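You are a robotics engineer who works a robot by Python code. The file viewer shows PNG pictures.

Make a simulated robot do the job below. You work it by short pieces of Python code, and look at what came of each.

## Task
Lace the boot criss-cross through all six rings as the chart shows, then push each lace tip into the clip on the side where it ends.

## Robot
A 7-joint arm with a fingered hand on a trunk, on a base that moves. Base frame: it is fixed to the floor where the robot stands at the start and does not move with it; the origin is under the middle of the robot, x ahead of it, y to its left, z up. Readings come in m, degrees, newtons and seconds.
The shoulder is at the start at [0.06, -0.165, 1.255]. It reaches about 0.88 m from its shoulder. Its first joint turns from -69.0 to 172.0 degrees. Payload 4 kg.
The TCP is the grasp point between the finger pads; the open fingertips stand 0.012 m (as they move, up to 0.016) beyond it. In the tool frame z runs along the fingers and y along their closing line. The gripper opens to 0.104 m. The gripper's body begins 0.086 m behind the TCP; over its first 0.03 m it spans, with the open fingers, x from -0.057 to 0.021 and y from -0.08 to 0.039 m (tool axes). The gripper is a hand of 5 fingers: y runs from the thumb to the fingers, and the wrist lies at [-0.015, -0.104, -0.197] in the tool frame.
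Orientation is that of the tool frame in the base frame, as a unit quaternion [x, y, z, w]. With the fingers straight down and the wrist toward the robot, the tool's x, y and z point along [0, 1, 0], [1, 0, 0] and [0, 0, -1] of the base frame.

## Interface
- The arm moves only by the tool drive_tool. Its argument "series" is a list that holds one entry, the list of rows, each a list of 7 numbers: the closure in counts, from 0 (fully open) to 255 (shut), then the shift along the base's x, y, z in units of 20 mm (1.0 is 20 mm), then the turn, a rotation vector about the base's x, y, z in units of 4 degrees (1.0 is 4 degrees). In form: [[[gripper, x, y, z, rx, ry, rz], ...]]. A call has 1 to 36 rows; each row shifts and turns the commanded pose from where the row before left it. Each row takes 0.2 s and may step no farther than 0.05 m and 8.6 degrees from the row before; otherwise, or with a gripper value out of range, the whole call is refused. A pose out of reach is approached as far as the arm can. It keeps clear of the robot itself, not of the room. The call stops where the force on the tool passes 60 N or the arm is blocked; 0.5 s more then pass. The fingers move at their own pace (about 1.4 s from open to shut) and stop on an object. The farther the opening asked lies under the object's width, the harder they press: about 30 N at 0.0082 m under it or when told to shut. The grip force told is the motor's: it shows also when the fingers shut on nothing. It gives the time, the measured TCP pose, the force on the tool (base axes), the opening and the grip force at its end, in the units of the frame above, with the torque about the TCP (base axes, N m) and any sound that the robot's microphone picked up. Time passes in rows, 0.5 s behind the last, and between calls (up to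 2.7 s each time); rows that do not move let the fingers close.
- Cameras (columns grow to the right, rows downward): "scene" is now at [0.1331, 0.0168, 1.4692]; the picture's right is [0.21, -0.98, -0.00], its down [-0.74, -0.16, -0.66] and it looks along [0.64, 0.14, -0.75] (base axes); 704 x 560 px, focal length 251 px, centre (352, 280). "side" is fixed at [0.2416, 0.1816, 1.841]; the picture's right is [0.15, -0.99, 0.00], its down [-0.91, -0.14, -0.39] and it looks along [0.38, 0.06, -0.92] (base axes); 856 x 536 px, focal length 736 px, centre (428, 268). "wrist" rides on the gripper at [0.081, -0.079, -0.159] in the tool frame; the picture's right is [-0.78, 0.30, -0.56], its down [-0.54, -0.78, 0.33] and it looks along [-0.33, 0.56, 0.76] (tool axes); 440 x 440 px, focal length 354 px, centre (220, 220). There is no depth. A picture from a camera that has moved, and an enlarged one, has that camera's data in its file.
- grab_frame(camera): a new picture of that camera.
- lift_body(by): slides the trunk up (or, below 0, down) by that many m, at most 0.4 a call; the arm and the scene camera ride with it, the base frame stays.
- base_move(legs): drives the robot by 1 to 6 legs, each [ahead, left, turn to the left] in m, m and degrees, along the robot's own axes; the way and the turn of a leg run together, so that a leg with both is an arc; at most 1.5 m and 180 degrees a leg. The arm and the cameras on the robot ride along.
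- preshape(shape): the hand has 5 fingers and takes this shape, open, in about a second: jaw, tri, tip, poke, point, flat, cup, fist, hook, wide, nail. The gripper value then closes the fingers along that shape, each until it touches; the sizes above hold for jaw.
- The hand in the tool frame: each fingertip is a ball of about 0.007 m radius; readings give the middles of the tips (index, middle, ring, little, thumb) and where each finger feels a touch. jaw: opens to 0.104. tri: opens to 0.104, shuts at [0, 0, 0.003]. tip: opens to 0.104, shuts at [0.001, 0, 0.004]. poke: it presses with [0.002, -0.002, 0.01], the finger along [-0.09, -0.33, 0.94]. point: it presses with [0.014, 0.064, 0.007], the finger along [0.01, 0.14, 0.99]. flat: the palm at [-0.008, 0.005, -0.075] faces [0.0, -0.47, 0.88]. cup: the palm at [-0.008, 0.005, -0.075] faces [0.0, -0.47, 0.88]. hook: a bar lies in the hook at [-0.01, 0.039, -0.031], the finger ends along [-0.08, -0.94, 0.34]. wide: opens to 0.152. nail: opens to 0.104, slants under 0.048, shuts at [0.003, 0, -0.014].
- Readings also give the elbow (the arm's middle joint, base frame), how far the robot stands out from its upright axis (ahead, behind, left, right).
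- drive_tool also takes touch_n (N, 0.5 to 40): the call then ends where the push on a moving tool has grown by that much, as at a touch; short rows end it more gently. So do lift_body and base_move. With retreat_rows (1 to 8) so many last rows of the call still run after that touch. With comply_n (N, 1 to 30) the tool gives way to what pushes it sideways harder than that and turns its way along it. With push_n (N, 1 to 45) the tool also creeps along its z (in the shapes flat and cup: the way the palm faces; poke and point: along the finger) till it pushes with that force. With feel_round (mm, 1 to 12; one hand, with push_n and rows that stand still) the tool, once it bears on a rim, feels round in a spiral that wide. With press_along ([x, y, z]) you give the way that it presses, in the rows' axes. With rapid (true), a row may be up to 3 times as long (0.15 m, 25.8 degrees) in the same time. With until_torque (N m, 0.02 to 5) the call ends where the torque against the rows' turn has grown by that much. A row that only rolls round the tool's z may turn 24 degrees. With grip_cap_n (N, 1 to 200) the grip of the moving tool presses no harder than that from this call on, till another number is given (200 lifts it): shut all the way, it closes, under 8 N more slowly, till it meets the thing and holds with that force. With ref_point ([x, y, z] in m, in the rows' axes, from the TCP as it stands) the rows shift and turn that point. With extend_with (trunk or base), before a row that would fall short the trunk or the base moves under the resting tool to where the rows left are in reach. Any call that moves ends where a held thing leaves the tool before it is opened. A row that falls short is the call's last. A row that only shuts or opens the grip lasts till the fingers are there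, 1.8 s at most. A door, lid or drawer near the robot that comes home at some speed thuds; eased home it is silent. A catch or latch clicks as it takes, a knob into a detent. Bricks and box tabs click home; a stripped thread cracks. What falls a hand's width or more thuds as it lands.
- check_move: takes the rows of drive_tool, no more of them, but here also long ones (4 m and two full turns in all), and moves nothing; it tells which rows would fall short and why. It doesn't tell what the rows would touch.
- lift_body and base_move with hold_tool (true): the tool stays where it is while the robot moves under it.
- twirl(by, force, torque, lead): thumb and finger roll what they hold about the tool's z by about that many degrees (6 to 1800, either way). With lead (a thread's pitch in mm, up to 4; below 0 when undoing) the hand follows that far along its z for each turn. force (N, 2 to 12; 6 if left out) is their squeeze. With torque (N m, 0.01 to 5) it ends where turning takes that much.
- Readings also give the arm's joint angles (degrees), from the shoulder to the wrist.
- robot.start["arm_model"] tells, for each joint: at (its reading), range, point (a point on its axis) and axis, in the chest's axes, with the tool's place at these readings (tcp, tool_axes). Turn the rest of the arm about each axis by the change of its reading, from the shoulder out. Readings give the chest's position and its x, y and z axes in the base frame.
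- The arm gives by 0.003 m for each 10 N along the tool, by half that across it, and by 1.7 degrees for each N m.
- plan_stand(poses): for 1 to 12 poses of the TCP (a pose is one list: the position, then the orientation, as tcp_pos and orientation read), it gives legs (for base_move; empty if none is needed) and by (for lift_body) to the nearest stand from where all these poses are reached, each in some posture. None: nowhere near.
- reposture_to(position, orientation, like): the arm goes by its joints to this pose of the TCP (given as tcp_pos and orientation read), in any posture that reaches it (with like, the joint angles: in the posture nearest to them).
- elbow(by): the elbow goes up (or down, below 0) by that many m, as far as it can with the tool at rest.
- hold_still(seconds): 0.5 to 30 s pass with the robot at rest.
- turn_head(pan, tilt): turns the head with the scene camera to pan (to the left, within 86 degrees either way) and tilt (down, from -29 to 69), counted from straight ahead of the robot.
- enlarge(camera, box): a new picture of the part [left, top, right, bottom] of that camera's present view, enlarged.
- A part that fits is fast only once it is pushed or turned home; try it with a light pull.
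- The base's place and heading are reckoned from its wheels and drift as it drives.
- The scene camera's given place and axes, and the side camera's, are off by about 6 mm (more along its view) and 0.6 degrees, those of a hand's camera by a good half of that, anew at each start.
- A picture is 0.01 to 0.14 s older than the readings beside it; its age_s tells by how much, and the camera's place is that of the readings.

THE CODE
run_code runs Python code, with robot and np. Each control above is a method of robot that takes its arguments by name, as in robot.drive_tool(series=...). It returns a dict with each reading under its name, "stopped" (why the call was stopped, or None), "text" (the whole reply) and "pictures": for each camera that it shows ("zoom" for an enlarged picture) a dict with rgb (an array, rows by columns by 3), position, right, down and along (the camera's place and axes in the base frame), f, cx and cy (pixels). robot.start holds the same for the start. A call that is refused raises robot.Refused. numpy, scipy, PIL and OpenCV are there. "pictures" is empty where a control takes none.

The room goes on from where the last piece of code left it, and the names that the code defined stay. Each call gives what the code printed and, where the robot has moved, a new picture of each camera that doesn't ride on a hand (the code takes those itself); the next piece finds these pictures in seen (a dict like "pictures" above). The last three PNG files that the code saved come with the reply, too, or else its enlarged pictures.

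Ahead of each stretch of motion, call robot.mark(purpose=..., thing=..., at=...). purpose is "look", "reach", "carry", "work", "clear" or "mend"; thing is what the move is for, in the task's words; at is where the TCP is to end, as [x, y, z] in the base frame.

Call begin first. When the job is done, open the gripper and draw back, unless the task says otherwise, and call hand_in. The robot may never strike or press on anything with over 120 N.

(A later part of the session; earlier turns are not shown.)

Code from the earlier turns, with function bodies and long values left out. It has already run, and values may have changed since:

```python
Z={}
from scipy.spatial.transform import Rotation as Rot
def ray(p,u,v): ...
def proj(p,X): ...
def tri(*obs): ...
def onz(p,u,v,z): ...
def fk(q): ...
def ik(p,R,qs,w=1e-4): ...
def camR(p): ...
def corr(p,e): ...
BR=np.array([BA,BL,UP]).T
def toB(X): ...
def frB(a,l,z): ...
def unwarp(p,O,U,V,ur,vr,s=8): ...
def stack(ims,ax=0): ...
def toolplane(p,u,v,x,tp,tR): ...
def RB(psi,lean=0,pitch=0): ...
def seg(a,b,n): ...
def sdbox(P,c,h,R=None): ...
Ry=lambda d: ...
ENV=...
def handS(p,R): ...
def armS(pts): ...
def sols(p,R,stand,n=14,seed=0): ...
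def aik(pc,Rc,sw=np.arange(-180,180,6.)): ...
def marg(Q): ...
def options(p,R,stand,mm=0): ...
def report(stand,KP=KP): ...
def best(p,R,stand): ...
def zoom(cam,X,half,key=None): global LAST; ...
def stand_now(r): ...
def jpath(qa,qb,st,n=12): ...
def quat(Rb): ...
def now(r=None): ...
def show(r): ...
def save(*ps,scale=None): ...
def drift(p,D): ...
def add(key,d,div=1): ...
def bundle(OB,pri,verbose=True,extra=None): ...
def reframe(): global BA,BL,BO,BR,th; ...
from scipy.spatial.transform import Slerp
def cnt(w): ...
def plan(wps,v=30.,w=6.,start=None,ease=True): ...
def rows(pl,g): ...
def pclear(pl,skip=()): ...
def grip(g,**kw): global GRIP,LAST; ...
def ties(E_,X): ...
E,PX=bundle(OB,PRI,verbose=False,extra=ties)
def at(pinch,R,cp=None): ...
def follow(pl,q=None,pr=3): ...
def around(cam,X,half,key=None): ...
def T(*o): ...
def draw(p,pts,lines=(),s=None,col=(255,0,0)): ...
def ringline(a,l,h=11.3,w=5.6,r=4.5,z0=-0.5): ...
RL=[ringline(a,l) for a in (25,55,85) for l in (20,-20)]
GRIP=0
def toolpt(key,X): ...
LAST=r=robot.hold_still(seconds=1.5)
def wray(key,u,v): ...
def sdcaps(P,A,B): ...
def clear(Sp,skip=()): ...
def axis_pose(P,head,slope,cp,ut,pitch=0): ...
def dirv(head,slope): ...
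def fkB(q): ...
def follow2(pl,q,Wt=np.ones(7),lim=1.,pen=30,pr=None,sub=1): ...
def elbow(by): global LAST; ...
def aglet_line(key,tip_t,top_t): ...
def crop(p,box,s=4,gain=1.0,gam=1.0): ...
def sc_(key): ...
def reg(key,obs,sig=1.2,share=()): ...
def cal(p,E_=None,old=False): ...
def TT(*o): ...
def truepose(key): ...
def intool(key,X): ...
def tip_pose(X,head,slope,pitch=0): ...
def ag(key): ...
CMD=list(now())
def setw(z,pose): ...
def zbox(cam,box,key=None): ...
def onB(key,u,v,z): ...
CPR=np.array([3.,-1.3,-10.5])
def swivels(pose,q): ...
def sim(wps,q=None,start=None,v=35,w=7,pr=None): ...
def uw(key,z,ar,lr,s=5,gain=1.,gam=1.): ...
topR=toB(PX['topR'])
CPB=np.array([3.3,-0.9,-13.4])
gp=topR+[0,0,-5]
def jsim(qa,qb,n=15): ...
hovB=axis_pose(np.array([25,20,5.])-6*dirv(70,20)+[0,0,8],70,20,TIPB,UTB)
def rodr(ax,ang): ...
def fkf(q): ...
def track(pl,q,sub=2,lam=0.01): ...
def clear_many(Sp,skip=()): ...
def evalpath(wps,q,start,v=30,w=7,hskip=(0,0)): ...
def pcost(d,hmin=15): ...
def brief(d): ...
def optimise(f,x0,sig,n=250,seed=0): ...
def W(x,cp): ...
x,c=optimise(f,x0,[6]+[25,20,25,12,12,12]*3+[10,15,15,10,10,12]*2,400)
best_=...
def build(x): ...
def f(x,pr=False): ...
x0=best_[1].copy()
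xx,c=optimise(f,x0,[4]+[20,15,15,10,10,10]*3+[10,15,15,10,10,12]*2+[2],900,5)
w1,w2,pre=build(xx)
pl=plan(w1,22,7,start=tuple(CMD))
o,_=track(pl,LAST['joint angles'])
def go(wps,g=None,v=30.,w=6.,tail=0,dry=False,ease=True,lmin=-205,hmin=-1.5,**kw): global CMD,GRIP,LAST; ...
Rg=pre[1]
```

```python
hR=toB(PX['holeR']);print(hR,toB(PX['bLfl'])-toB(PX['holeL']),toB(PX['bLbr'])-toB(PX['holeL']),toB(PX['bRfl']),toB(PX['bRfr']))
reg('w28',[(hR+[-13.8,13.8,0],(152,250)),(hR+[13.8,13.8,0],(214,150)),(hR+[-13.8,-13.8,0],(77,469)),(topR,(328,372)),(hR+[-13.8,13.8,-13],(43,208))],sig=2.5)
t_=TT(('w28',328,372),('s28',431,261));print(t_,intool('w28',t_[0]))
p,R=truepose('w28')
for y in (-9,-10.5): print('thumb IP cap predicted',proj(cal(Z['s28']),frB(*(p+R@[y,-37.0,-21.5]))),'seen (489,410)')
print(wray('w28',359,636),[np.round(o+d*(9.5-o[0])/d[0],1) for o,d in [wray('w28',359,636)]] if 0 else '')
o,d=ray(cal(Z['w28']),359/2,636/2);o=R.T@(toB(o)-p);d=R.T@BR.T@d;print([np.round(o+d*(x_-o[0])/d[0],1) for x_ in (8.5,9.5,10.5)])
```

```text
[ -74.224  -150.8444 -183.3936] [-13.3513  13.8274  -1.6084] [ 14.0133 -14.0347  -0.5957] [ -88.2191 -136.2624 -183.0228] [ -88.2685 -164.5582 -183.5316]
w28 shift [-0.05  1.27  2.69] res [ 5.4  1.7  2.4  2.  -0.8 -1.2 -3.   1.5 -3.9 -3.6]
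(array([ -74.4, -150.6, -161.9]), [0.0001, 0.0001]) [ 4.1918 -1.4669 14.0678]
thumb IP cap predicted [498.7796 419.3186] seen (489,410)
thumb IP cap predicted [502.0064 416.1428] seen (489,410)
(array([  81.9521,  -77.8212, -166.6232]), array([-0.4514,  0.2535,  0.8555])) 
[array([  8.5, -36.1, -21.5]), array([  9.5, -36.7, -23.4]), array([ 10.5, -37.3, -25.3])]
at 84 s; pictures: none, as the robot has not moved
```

```python
CMD[0]=CMD[0]+np.array([0,1.6,2.3]);ENV.pop('tipB')
CPB=np.array([3.2,-0.3,-12.3]);gp=np.array([-74.4,-150.7,-162])+[0,0,-4.5]
r=go([at(gp-11*Rg[:,2],Rg,CPB),at(gp,Rg,CPB)],v=6,w=4,tail=1)
around('side',gp,71,'s29');zbox('wrist',[150,230,280,360],'w29')
save(Z['s29'],draw(Z['w29'],[gp,topR,hR]))
```

```text
rows 8 hand ((9.6, 'blkR'), 6, 7) elbow l min -34 joint margin 28 err 0.0 arm (101.2, 'table') end [ -31.   12.   13.  112.   -2.  -11.  -56. -569.  -34.  -22.]
t 86.8 stop None tcpB [ -67.5 -160.8 -170. ] F [-0.1, -0.1, 0.2] w 0.0133 gf 0.0 q [-31.5, 10.9, 13.6, 111.4, -2.9, -10.1, -56.4] elbow [-568.  -28.  -21.] tips [0.0034, 0.0148, -0.0128] [0.0022, -0.0142, -0.015] chestz 1.2566
    joints allow a turn about the tool's z of: [40.0, -170.0]
read-cmd [-1.24 -0.45 -1.91] [ 0.   -0.36 -0.22]
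at 87 s; pictures: scene, side, v0.png, v1.png
```

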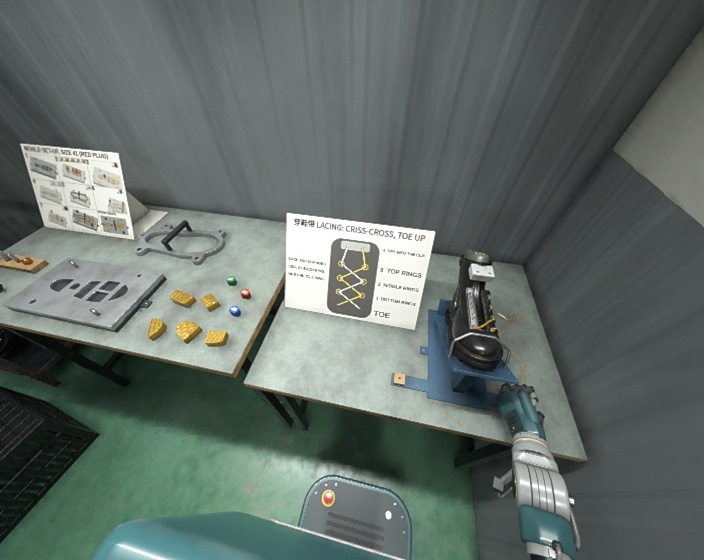

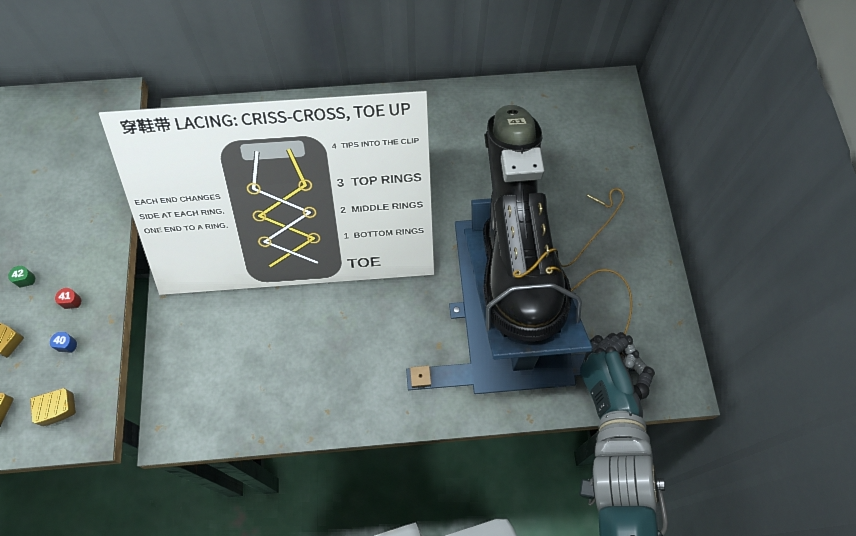

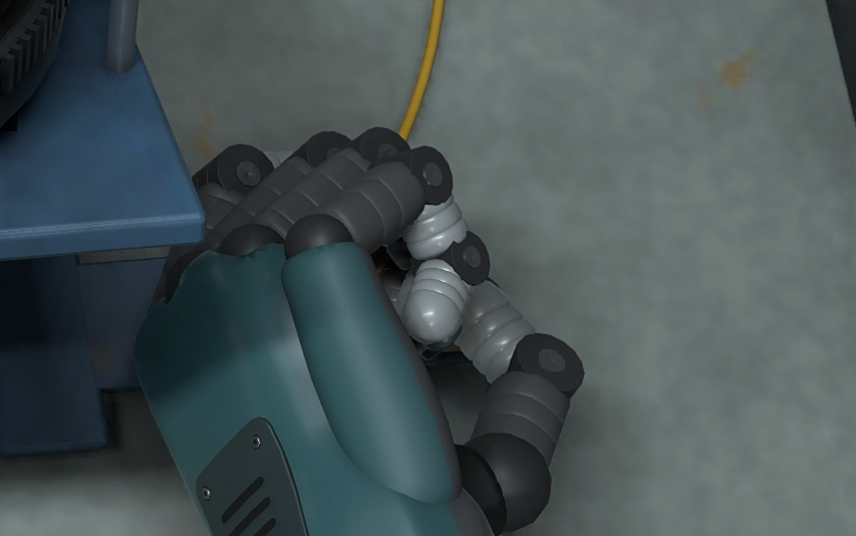

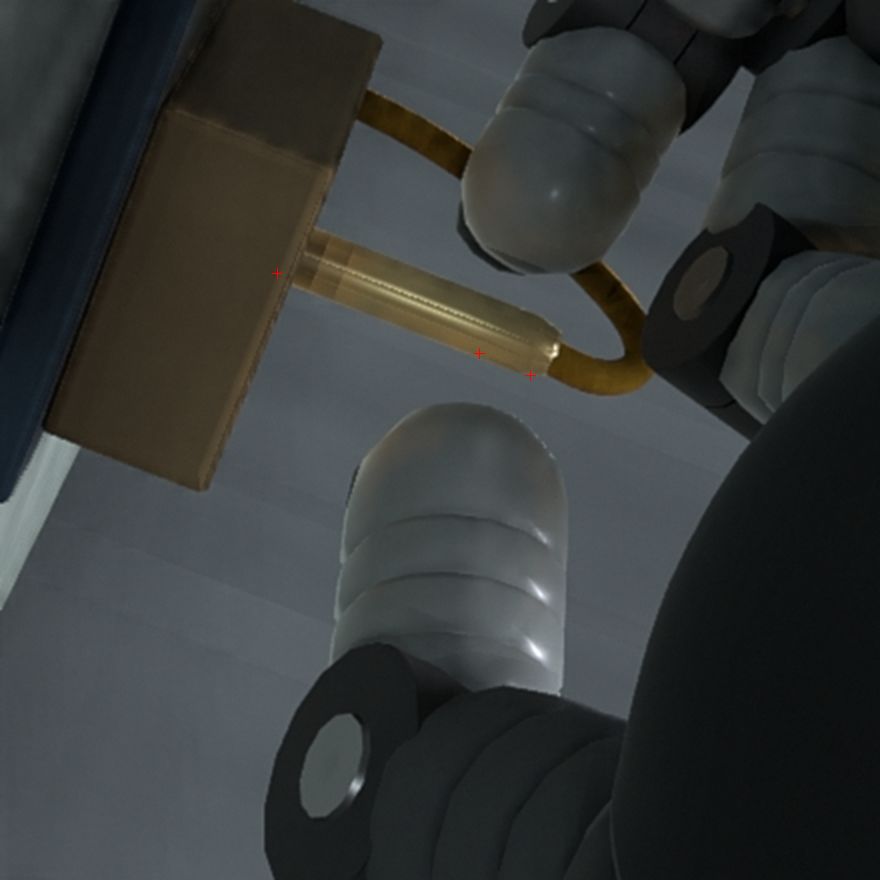

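```python
reg('w29',[(hR+[-13.8,13.8,0],(333,170)),(hR+[13.8,13.8,0],(382,39)),(hR+[-13.8,-13.8,0],(205,490)),(topR,(555,353)),(hR+[-13.8,13.8,-13],(170,107)),(hR+[-13.8,-13.8,-13],(48,430))],sig=2.5)
for k,s_,seen_ in (('w28','s28',(489,410)),('w29','s29',(549,360))):
    p,R=truepose(k);print(k,p,'IP predicted',proj(cal(Z[s_]),frB(*(p+R@[-9.5,-36.7,-23.4]))),seen_)
p,R=truepose('w29');print(intool('w29',gp),intool('w29',topR),now()[0])
o,d=ray(cal(Z['w29']),555/2,353/2);o=R.T@(toB(o)-p);d=R.T@BR.T@d;print([np.round(o+d*(y_-o[1])/d[1],1) for y_ in (-1,0,1,2)])
```

```text
w29 shift [-1.03 -1.72 -1.12] res [ 4.1  3.   3.8  3.3  2.3 -0.8 -2.1  3.4 -4.  -2.7 -3.9 -5.7]
w28 [ -80.4099 -140.7174 -152.7436] IP predicted [494.7195 421.7608] (489, 410)
w29 [ -67.3341 -162.0814 -169.2585] IP predicted [554.5701 376.805 ] (549, 360)
[  2.4258   1.5764 -13.368 ] [ -1.5207   1.4536 -15.0445] [ -67.5471 -160.8168 -170.0477]
[array([  1.4,  -1. , -20.3]), array([  0.3,   0. , -18.4]), array([ -0.8,   1. , -16.5]), array([ -1.8,   2. , -14.7])]
at 87 s; pictures: none, as the robot has not moved
```

```python
CMD[0]=CMD[0]+Z['w29']['dl']
CPB=np.array([3.3,-1.0,-12.6])
r=go([at(gp,Rg,CPB)],v=6,w=4)
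r=grip(255,grip_cap_n=4)
zbox('wrist',[150,230,280,360],'w30');save(Z['w30'])
```

```text
rows 1 hand ((9.6, 'blkR'), 0, 1) elbow l min -34 joint margin 33 err 0.0 arm (100.7, 'table') end [ -31.   12.   13.  111.   -3.  -11.  -56. -569.  -34.  -22.]
t 87.3 stop None tcpB [ -66.9 -159.5 -169.1] F [-0.1, 0.1, -0.3] w 0.0133 gf 0.1 q [-31.4, 10.7, 13.6, 111.6, -3.1, -10.4, -56.4] elbow [-570.  -27.  -22.] tips [0.0034, 0.0148, -0.0128] [0.0022, -0.0142, -0.015] chestz 1.2566
    joints allow a turn about the tool's z of: [40.0, -140.0]
read-cmd [-1.35  0.64 -0.99] [ 0.   -0.36 -0.22]
t 88.6 stop None tcpB [ -66.5 -159.2 -168.7] F [0.0, 1.0, 0.5] w 0.0 gf 4.1 q [-31.4, 10.7, 13.6, 111.6, -3.0, -10.4, -56.4] elbow [-570.  -29.  -24.] tips [0.0048, 0.0049, -0.0142] [0.0031, -0.0102, -0.0152] chestz 1.2566
    mean force: [0.06, 0.31, 0.06]
    touch: [[0.0037, -0.0004, -0.0109], -, -, -, [0.0021, -0.0038, -0.0129]]
    joints allow a turn about the tool's z of: [40.0, -140.0]
at 89 s; pictures: scene, side, v0.png
```

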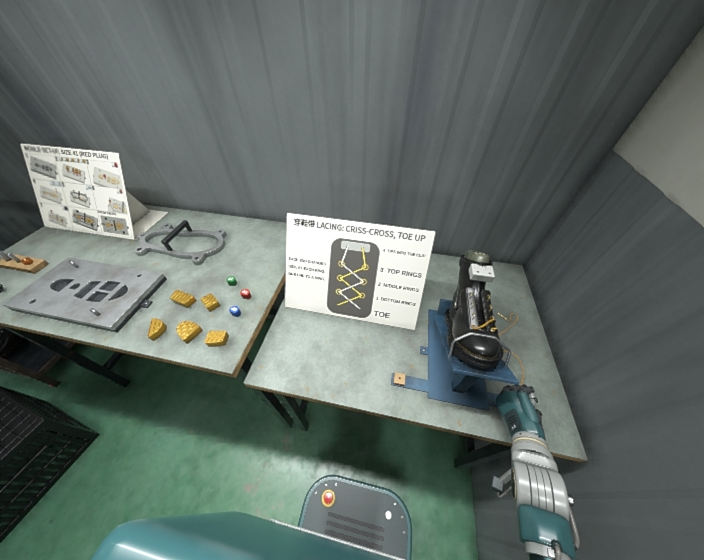

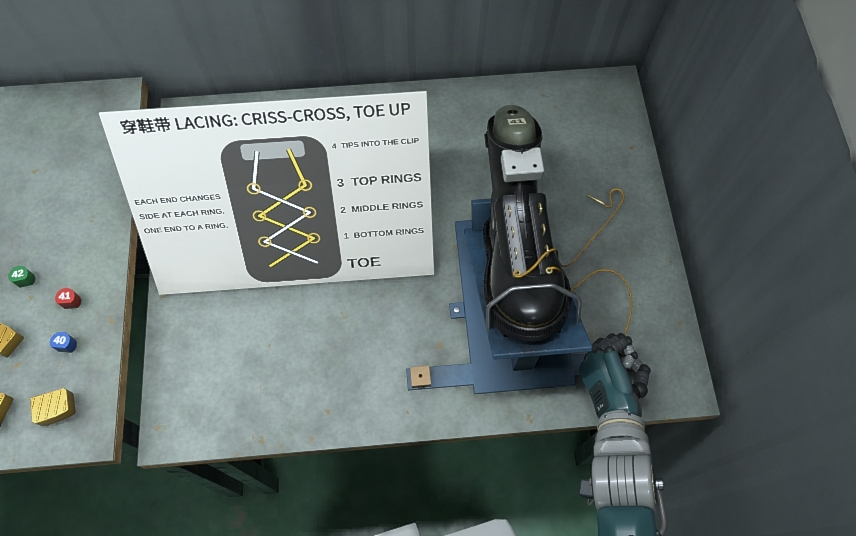

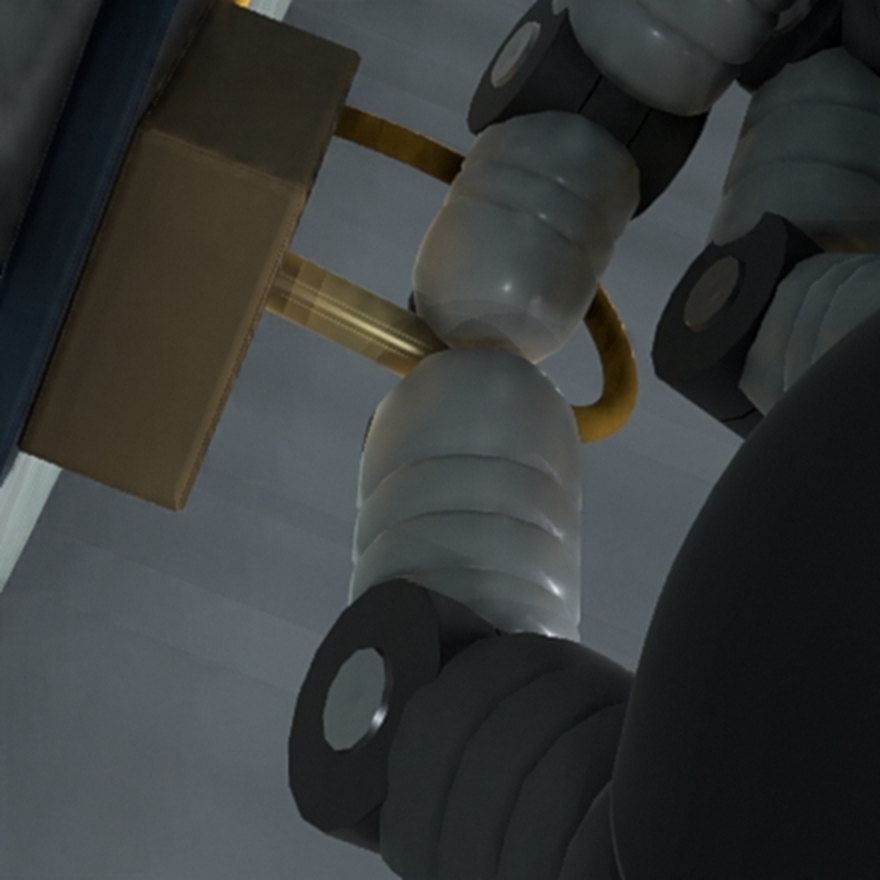

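```python
p,R=CMD
robot.mark(purpose="carry",thing="right lace tip to the left bottom ring",at=[float(x) for x in frB(*hovB[0])])
r=go([(p+[-0.5,-0.5,28],R)],v=7,w=4)
zbox('wrist',[130,220,280,370],'w31');save(Z['w31'])
```

```text
rows 6 hand ((12.4, 'blkR'), 0, 6) elbow l min -43 joint margin 27 err 0.0 arm (103.0, 'table') end [ -32.   13.   14.  117.   -1.  -15.  -56. -574.  -43.  -17.]
t 90.2 stop None tcpB [ -65.7 -159.5 -139.2] F [0.2, 0.5, 0.8] w 0.0 gf 3.9 q [-32.5, 12.3, 14.1, 116.9, -2.2, -15.0, -55.5] elbow [-570.  -37.  -17.] tips [0.0051, 0.0048, -0.0132] [0.0023, -0.0098, -0.0151] chestz 1.2566
    touch: [[0.0034, -0.0011, -0.0099], -, -, -, [0.0029, -0.0033, -0.0108]]
    joints allow a turn about the tool's z of: [40.0, -140.0]
read-cmd [0.38 1.14 0.91] [ 0.   -0.36 -0.22]
at 90 s; pictures: scene, side, v0.png
```

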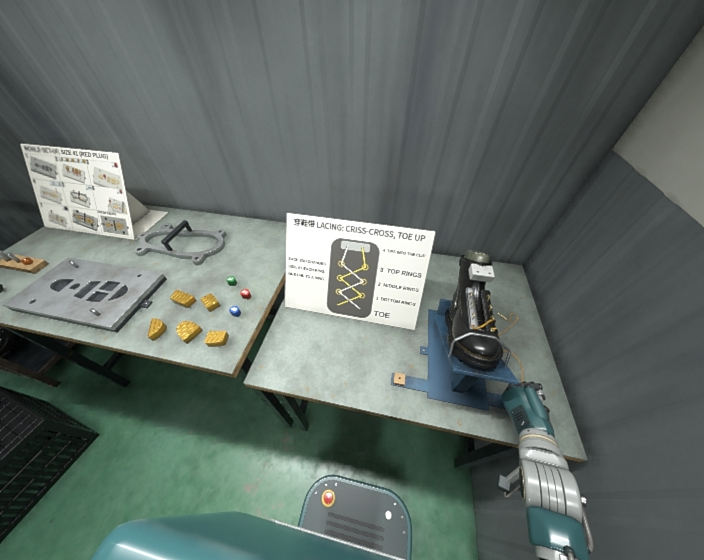

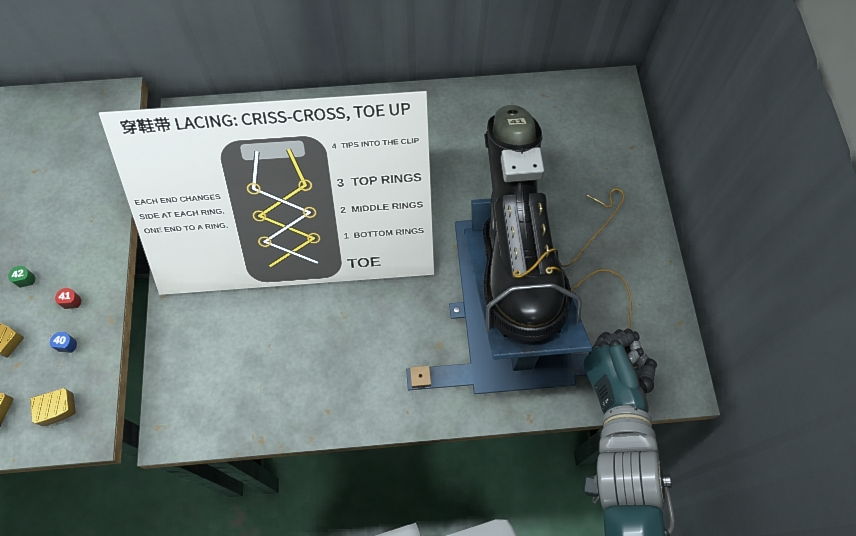

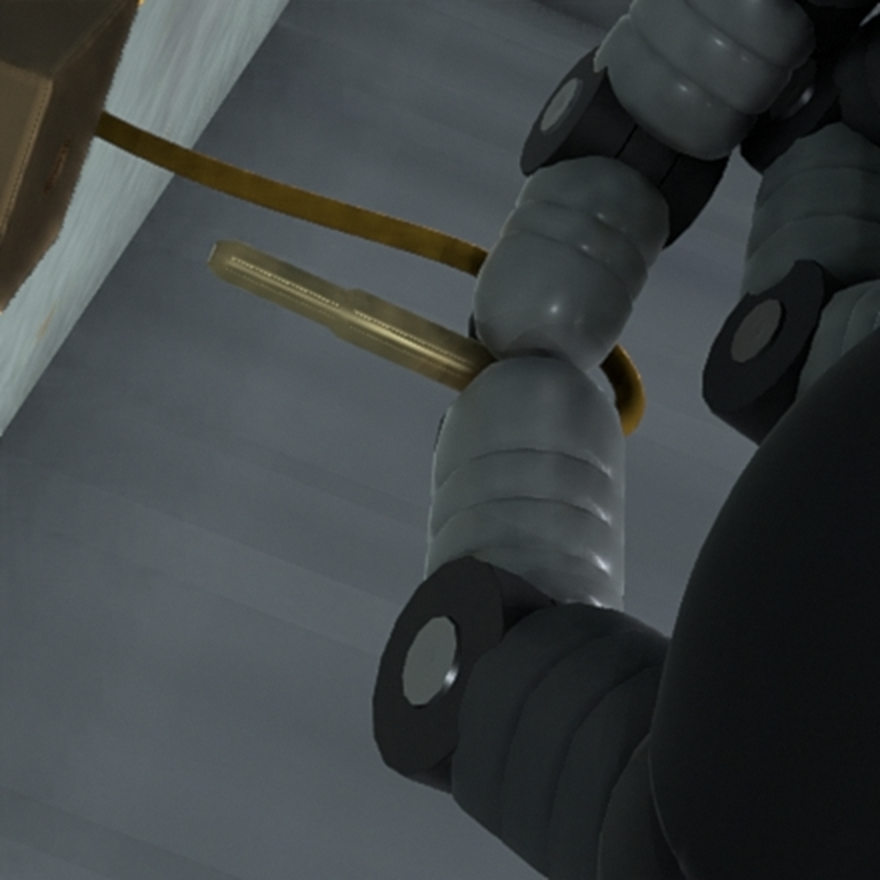

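```python
def wray(key,u,v):
    p,R=truepose(key);o,d=ray(cal(Z[key]),u/2,v/2);return R.T@(toB(o)-p),R.T@BR.T@d
def onY(key,u,v,y): 
    o,d=wray(key,u,v);return o+d*(y-o[1])/d[1]
pk=np.array([3.2,-2.2,-10.4])
for y in (-2,-4,-6,-8): t_=onY('w31',226,259,y);print(np.round(t_,1),np.round(np.linalg.norm(t_-pk),1))
TIPt=onY('w31',226,259,-5);UT=(TIPt-pk)/np.linalg.norm(TIPt-pk);print(UT)
Cl=np.array([25,20,5.])
hovB=tip_pose(Cl-7*dirv(70,20)+[0,0,9],70,20)+() ;hovB=axis_pose(Cl-7*dirv(70,20)+[0,0,9],70,20,TIPt,UT)
print(clear(handS(*hovB)),hovB[0]+hovB[1]@pk)
def build(x): return W(x[:12],CPB)+[at((7,-70,36),Slerp([0,1],Rot.from_matrix([RB(*x[9:12]),hovB[1]]))(0.65).as_matrix(),CPB),at((11,-35,32),hovB[1],CPB),hovB]
def f(x,pr=False):
    d=evalpath(build(x),LAST['joint angles'],tuple(CMD),v=22,hskip=(1,3))
    if pr: print(brief(d))
    return pcost(d,16)+10*max(0,d['o'][:,5].max()+10)+.5*abs(d['elb'][1]+100)+4*max(0,x[7]+105)+4*max(0,abs(x[6])-15)
xx,c=optimise(f,[-43,-150,-70,28,50,5,-5,-120,0,5,25,5],[10,15,15,10,10,10]*2,400,1);print(c,np.round(xx));f(xx,True)
wp=build(xx)
```

```text
[30.3 -2.  -1.9] 28.4
[31.7 -4.  -6.1] 28.8
[ 33.1  -6.  -10.4] 30.1
[ 34.5  -8.  -14.6] 32.1
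[ 0.9928 -0.0953  0.073 ]
(11.8, 'rings') [ 13.3089 -12.1211  26.4414]
519.8107361172642 [ -46. -141.  -81.   31.   45.    7.  -14. -113.  -19.   -1.   22.    4.]
{'hand': 19.0, 'arm': 71.0, 'el': -86.0, 'm': 6.0, 'err': 0.0, 'step': 8.0, 'L': 438.0, 'q': [20.0, -4.0, -3.0, 123.0, -34.0, -109.0, 2.0], 'elb': [-276.0, 63.0, -38.0], 'n': 17}
at 90 s; pictures: none, as the robot has not moved
```

```python
wp=W(xx[:12],CPB)+[at((4,-78,28),RB(-10,8,2),CPB),at((10,-45,33),RB(-14,2),CPB)]
r=go(wp,v=22,w=6,tail=1)
P_=CMD[0]+CMD[1]@pk
around('side',(20,-20,15),71,'s32');around('scene',(20,-20,15),35,'c32');zbox('wrist',[90,170,290,370],'w32')
save(*[draw(Z[k],[(0,20,0),(0,-20,0)],RL) for k in ('w32','c32','s32')])
```

```text
rows 18 hand ((18.5, 'plate'), 3, 17) elbow l min -89 joint margin 5 err 0.2 arm (74.0, 'plate') end [  21.   -1.   14.  127.   -7. -110.   -6. -274.   37.  -38.]
t 94.1 stop None tcpB [ 13.2 -47.2  18.8] F [1.4, -0.5, 0.8] w 0.0 gf 4.1 q [18.4, 12.9, 5.2, 127.1, 4.2, -110.0, 10.0] elbow [-290.  -39.  -33.] tips [0.0048, 0.0038, -0.0131] [0.0023, -0.0098, -0.0151] chestz 1.2553
    touch: [[0.0024, -0.0007, -0.0089], -, -, -, [0.0024, -0.0044, -0.0103]]
    joints allow a turn about the tool's z of: [70.0, -230.0]
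read-cmd [ 3.15  1.71 -1.77] [-0.06  0.18 -0.21]
at 94 s; pictures: scene, side, v0.png, v1.png, v2.png
```

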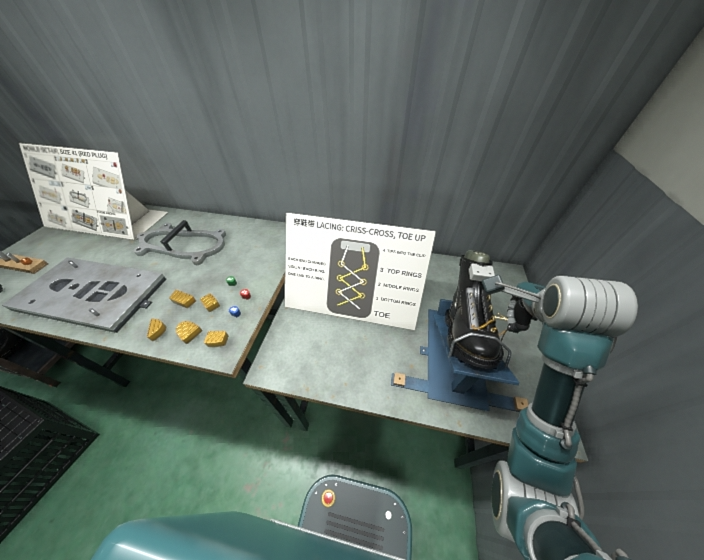

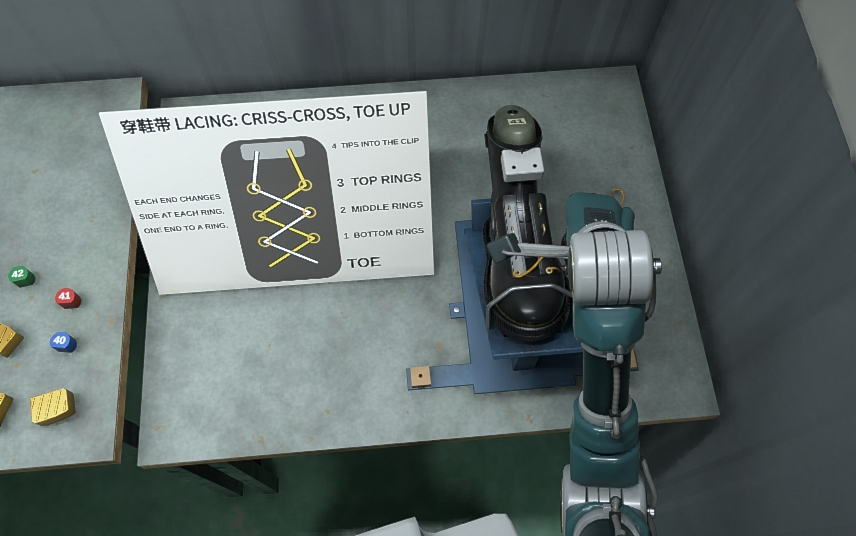

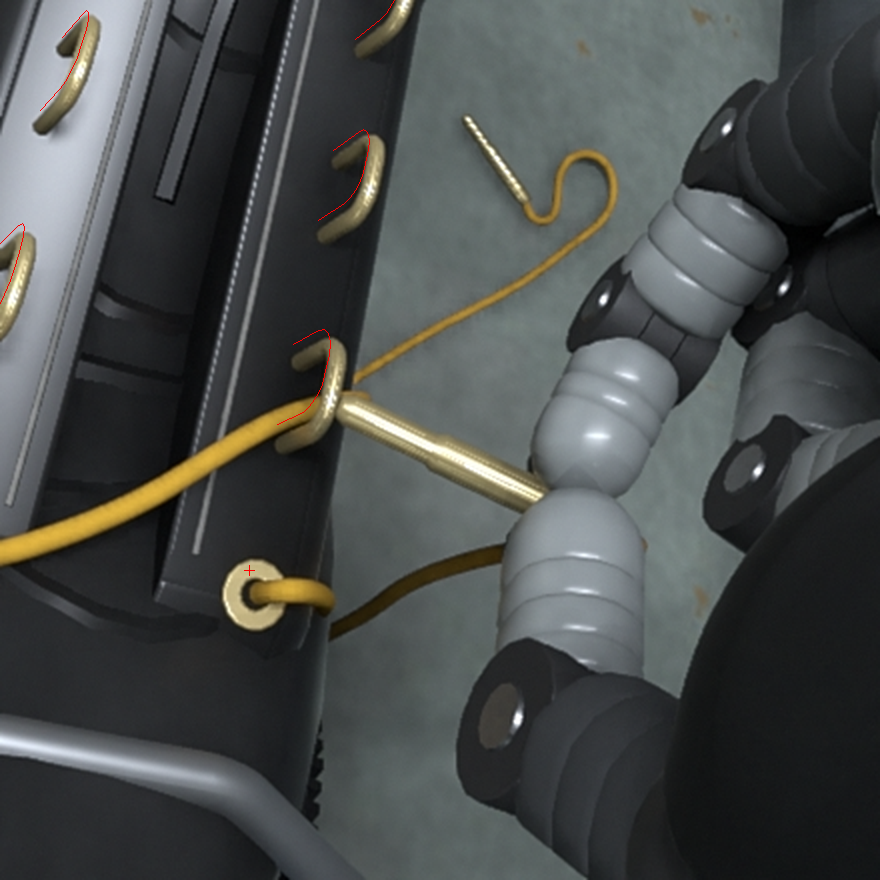

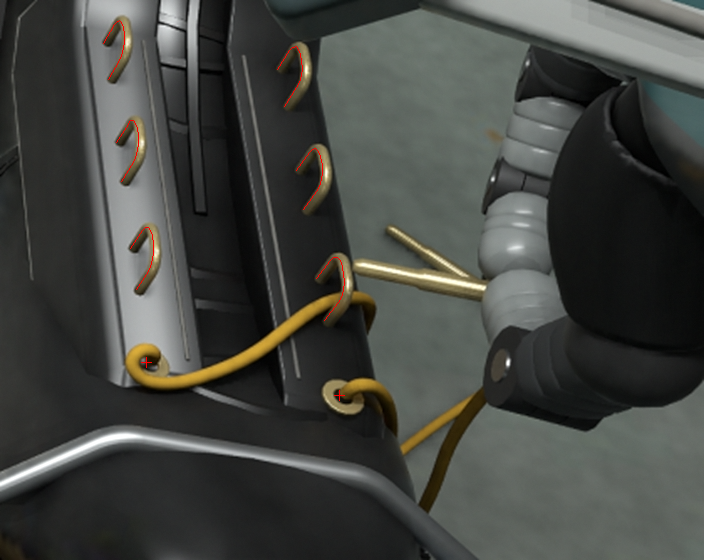

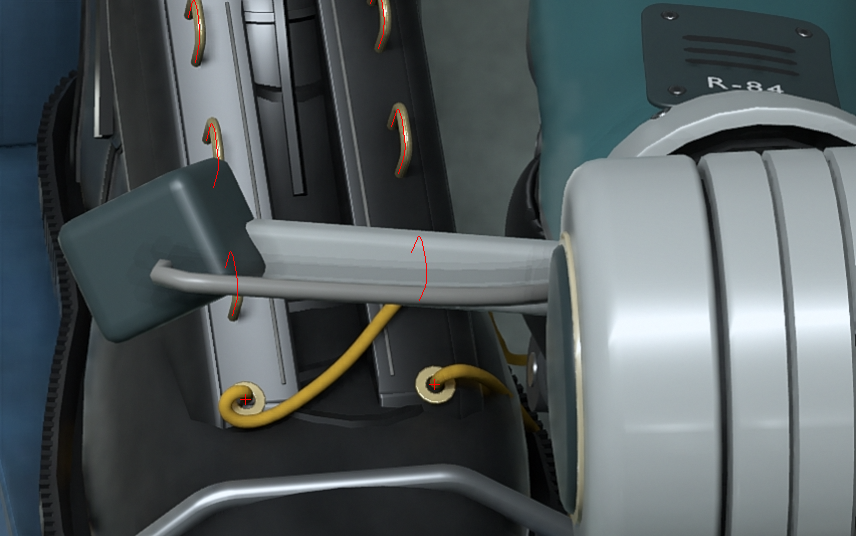

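```python
def F(side,row,leg): return ((-5+30*row)+(5.6 if leg=='b' else -5.6),20 if side=='L' else -20,-.5)
EL=(0,20,0);ER=(0,-20,0)
reg('w32',[(F('R',1,'f'),(283,447)),(F('R',1,'b'),(299,361)),(F('R',2,'f'),(325,237)),(F('R',2,'b'),(338,163)),(F('R',3,'f'),(362,51)),(F('L',2,'f'),(41,127)),(F('L',2,'b'),(63,50)),(ER,(254,595))],sig=2.5)
reg('c32',[(F('R',1,'f'),(329,320)),(F('R',1,'b'),(321,279)),(F('R',2,'f'),(309,208)),(F('R',3,'f'),(289,105)),(F('L',1,'f'),(139,290)),(F('L',2,'f'),(125,180)),(F('L',3,'f'),(112,77)),(ER,(343,397))])
e_=TT(('w32',352,411),('c32',361,268));s_=TT(('w32',436,452),('c32',421,277));print(e_,s_)
print(intool('w32',e_[0]),intool('w32',s_[0]),now()[0]-CMD[0])
```

```text
w32 shift [ 3.4   0.03 -2.91] res [-0.5 -2.4 -0.1  2.4 -0.5 -1.3  0.9  1.3 -0.5  0.7 -0.2 -1.   0.8  0.4  0.   0. ]
c32 shift [ 1.03  0.04 -1.78] res [-0.2  0.2 -0.2 -1.1 -1.1  1.3 -0.7  0.5  0.9 -0.6  0.4  0.5 -0.2  1.5  1.1 -2. ]
(array([ 18.3, -17.9,  21.5]), [0.0003, 0.0003]) (array([ 15.1, -27.5,  26. ]), [0.0001, 0.0001])
[31.0379 -2.7961 -4.9727] [20.798  -3.5786 -9.1178] [ 3.1466  1.7093 -1.7705]
at 94 s; pictures: none, as the robot has not moved
```

```python
CMD[0]=CMD[0]+np.array([3.3,0.6,-2.4])
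TIPt=np.array([30.8,-2.7,-5.0]);pk=np.array([2.4,-2.5,-9.8]);UT=(TIPt-pk)/np.linalg.norm(TIPt-pk);TOPt=TIPt-31.5*UT;DL=np.zeros(3)
for d,h,s in [(-9,72,20),(-4,72,19),(0,72,19),(5,75,14),(10,79,10),(15,84,6),(19,88,3)]:
    x=tip_pose(Cl+d*dirv(h,s),h,s);print(d,clear(handS(*x)),np.round(x[0]+x[1]@pk,1))
wp=[tip_pose(Cl-14*dirv(72,20)+[0,0,8],72,17),tip_pose(Cl-4.5*dirv(72,19),72,19)]
r=go(wp,v=8,w=4,tail=1)
around('side',(20,10,10),71,'s33');around('scene',(20,10,10),35,'c33');zbox('wrist',[90,170,290,370],'w33')
save(*[draw(Z[k],[EL,ER]+ag('w33'),RL) for k in ('w33','c33','s33')])
```

```text
-9 (4.0, 'rings') [ 14.  -13.8  17.9]
-4 (4.3, 'rings') [15.4 -9.5 15.7]
0 (3.9, 'rings') [16.6 -5.9 14.4]
5 (3.7, 'rings') [19.  -2.3 10.8]
10 (6.3, 'bar') [21.5  1.8  8.3]
15 (4.7, 'flapL') [23.6  6.3  6.4]
19 (1.5, 'rings') [24.7 10.2  5.5]
rows 8 hand ((4.2, 'rings'), 6, 7) elbow l min -41 joint margin 3 err 0.1 arm (72.3, 'toe') end [  20.   11.   -7.  125.   -9. -111.   16. -282.  -29.  -35.]
t 97.2 stop None tcpB [ 15.  -14.1   8.3] F [0.5, -0.1, 0.7] w 0.0 gf 3.9 q [19.5, 11.4, -7.5, 125.9, -9.8, -112.6, 15.8] elbow [-283.  -28.  -40.] tips [0.0048, 0.0038, -0.0131] [0.0023, -0.0098, -0.0151] chestz 1.2553
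    touch: [[0.0025, -0.0011, -0.0082], -, -, -, [0.0025, -0.004, -0.01]]
    joints allow a turn about the tool's z of: [60.0, -240.0]
read-cmd [-1.43  0.43  1.68] [-0.09  0.02 -0.37]
at 97 s; pictures: scene, side, v0.png, v1.png, v2.png
```

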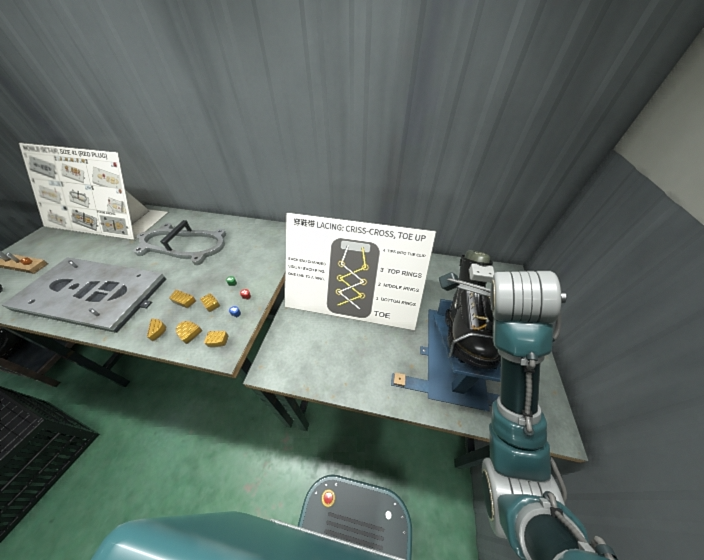

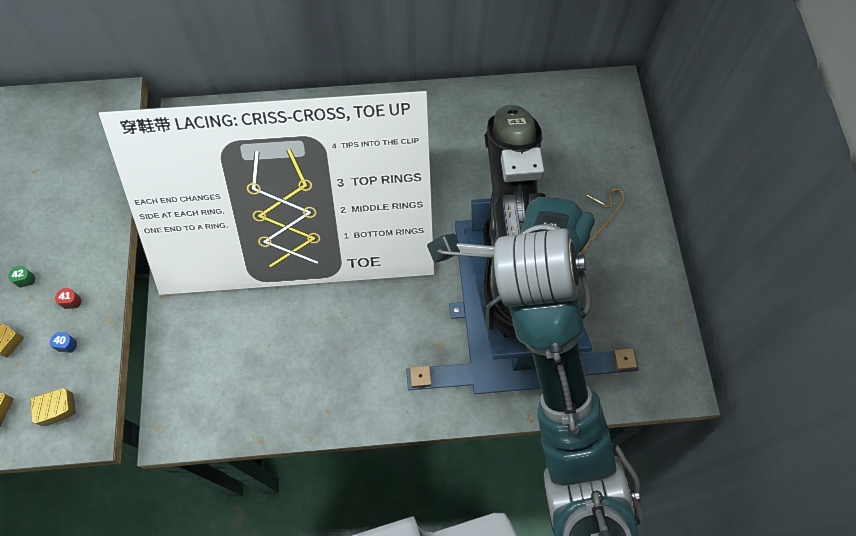

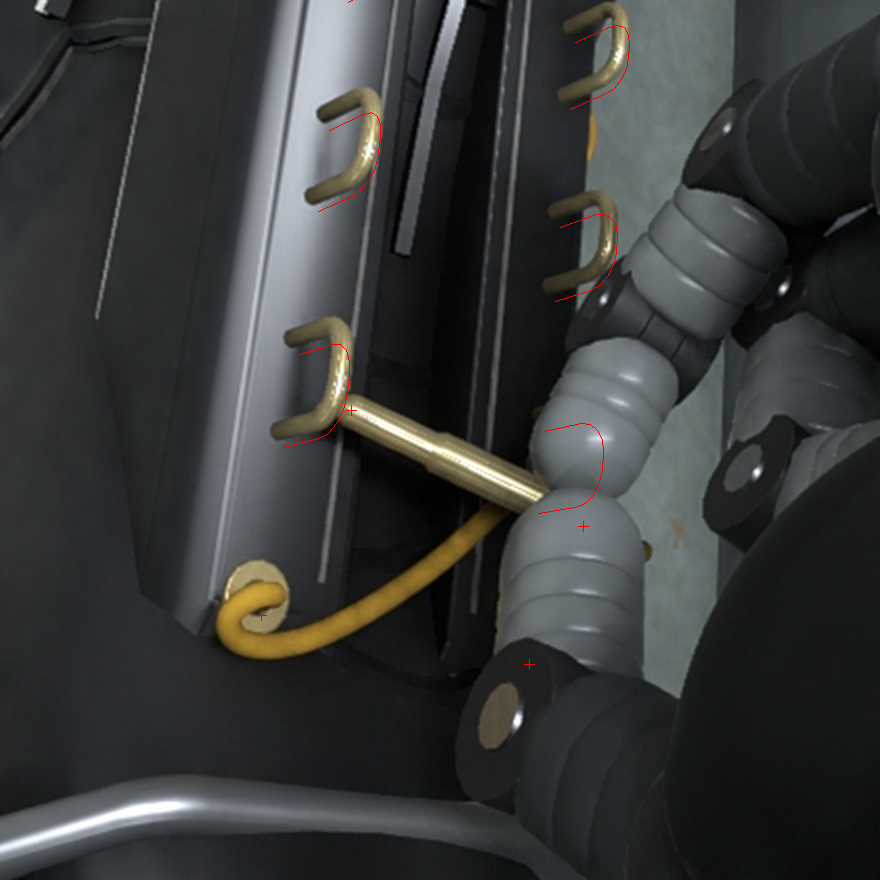

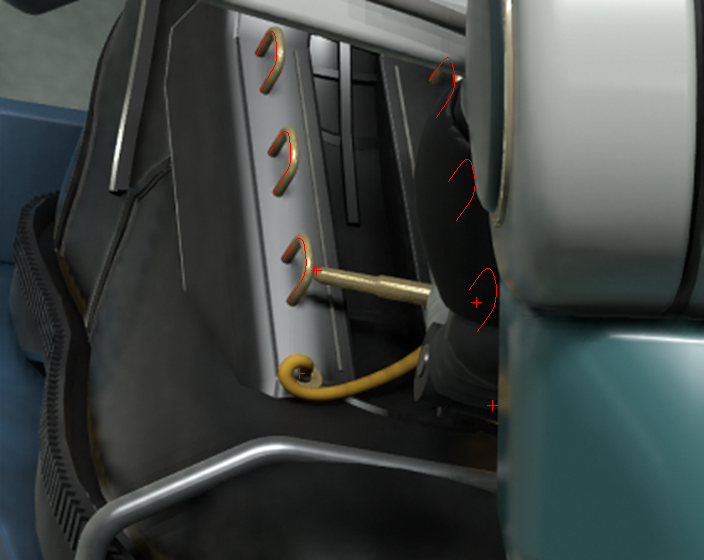

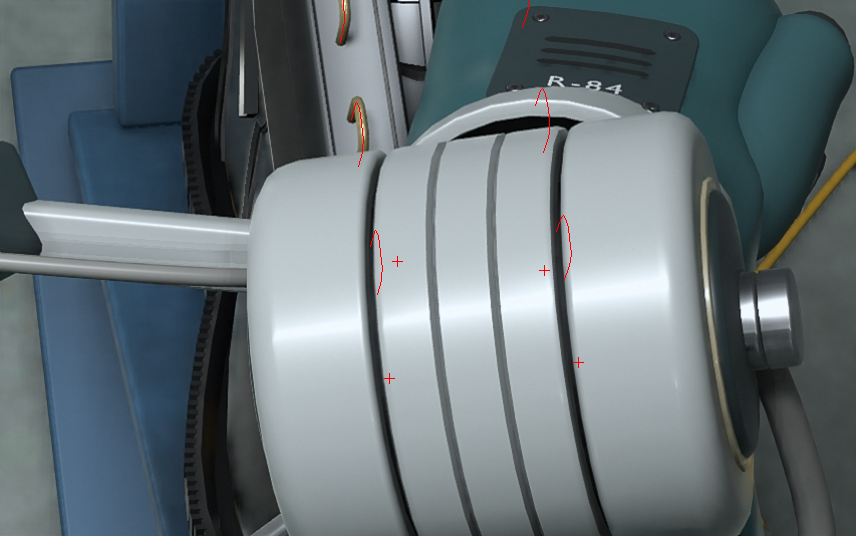

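```python
reg('w33',[(F('L',1,'f'),(277,432)),(F('L',1,'b'),(290,338)),(F('L',2,'f'),(311,196)),(F('L',2,'b'),(323,114)),(F('R',2,'f'),(548,286)),(F('R',2,'b'),(554,212)),(F('R',3,'f'),(564,95)),(F('R',3,'b'),(569,28)),(EL,(257,596))],sig=2.5)
reg('c33',[(F('L',1,'f'),(292,300)),(F('L',1,'b'),(286,259)),(F('L',2,'f'),(278,191)),(F('L',2,'b'),(273,152)),(F('L',3,'f'),(265,89)),(F('L',3,'b'),(260,52))])
print(TT(('w33',352,411),('c33',320,275)),ag('w33'))
print(TT(('w33',436,452),('c33',380,285)))
```

```text
w33 shift [-1.97 -1.07  0.38] res [-0.1 -2.8  0.3  0.3  0.3 -1.1  0.2  0.5  0.8  0.2  0.8  0.8  0.2  0.7  0.6  1.4 -2.4  0.7]
c33 shift [ 0.1   0.52 -0.73] res [ 0.4 -0.3  0.9 -0.8 -0.1 -0.  -0.2  0.2 -0.6  0.2 -0.5  0.9]
(array([20.7, 16.9,  9.1]), [0.0005, 0.0005]) [array([ 12.5066, -13.4379,  17.0964]), array([21.7103, 14.8882,  6.841 ])]
(array([18. ,  6.1, 12. ]), [0.0001, 0.0001])
at 97 s; pictures: none, as the robot has not moved
```

```python
CMD[0]=CMD[0]+Z['w33']['dl']
TIPt=intool('w33',[21.3,15.7,7.7]);UT=(TIPt-pk)/np.linalg.norm(TIPt-pk);TOPt=TIPt-31.5*UT;print(TIPt)
robot.mark(purpose="work",thing="right lace tip through the left bottom ring",at=[float(x) for x in frB(25,7,-6)])
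r=go([tip_pose(Cl-3.5*dirv(72,18),72,18),tip_pose(Cl+1.5*dirv(73,17),73,17)],v=3,w=3,ease=False,tail=1)
around('scene',(20,10,10),35,'c34');zbox('wrist',[90,170,290,370],'w34')
save(*[draw(Z[k],[EL,ER]+ag('w34'),RL) for k in ('w34','c34')])
```

```text
[31.2918 -3.3434 -5.9537]
rows 4 hand ((3.1, 'rings'), 1, 3) elbow l min -29 joint margin 3 err 0.0 arm (70.8, 'toe') end [  19.   11.   -8.  124.  -10. -111.   16. -283.  -27.  -36.]
t 98.1 stop None tcpB [17.8 -7.1  6.4] F [-0.4, 0.3, -0.6] w 0.0 gf 3.8 q [19.7, 12.5, -9.6, 125.4, -9.4, -112.1, 18.2] elbow [-279.  -32.  -34.] tips [0.0048, 0.0038, -0.0131] [0.003, -0.0103, -0.0147] chestz 1.2554
    touch: [[0.0025, -0.0012, -0.0093], -, -, -, [0.0031, -0.004, -0.0096]]
    joints allow a turn about the tool's z of: [60.0, -240.0]
read-cmd [-0.65  2.82  2.52] [-0.31  0.04 -0.13]
at 98 s; pictures: scene, side, v0.png, v1.png
```

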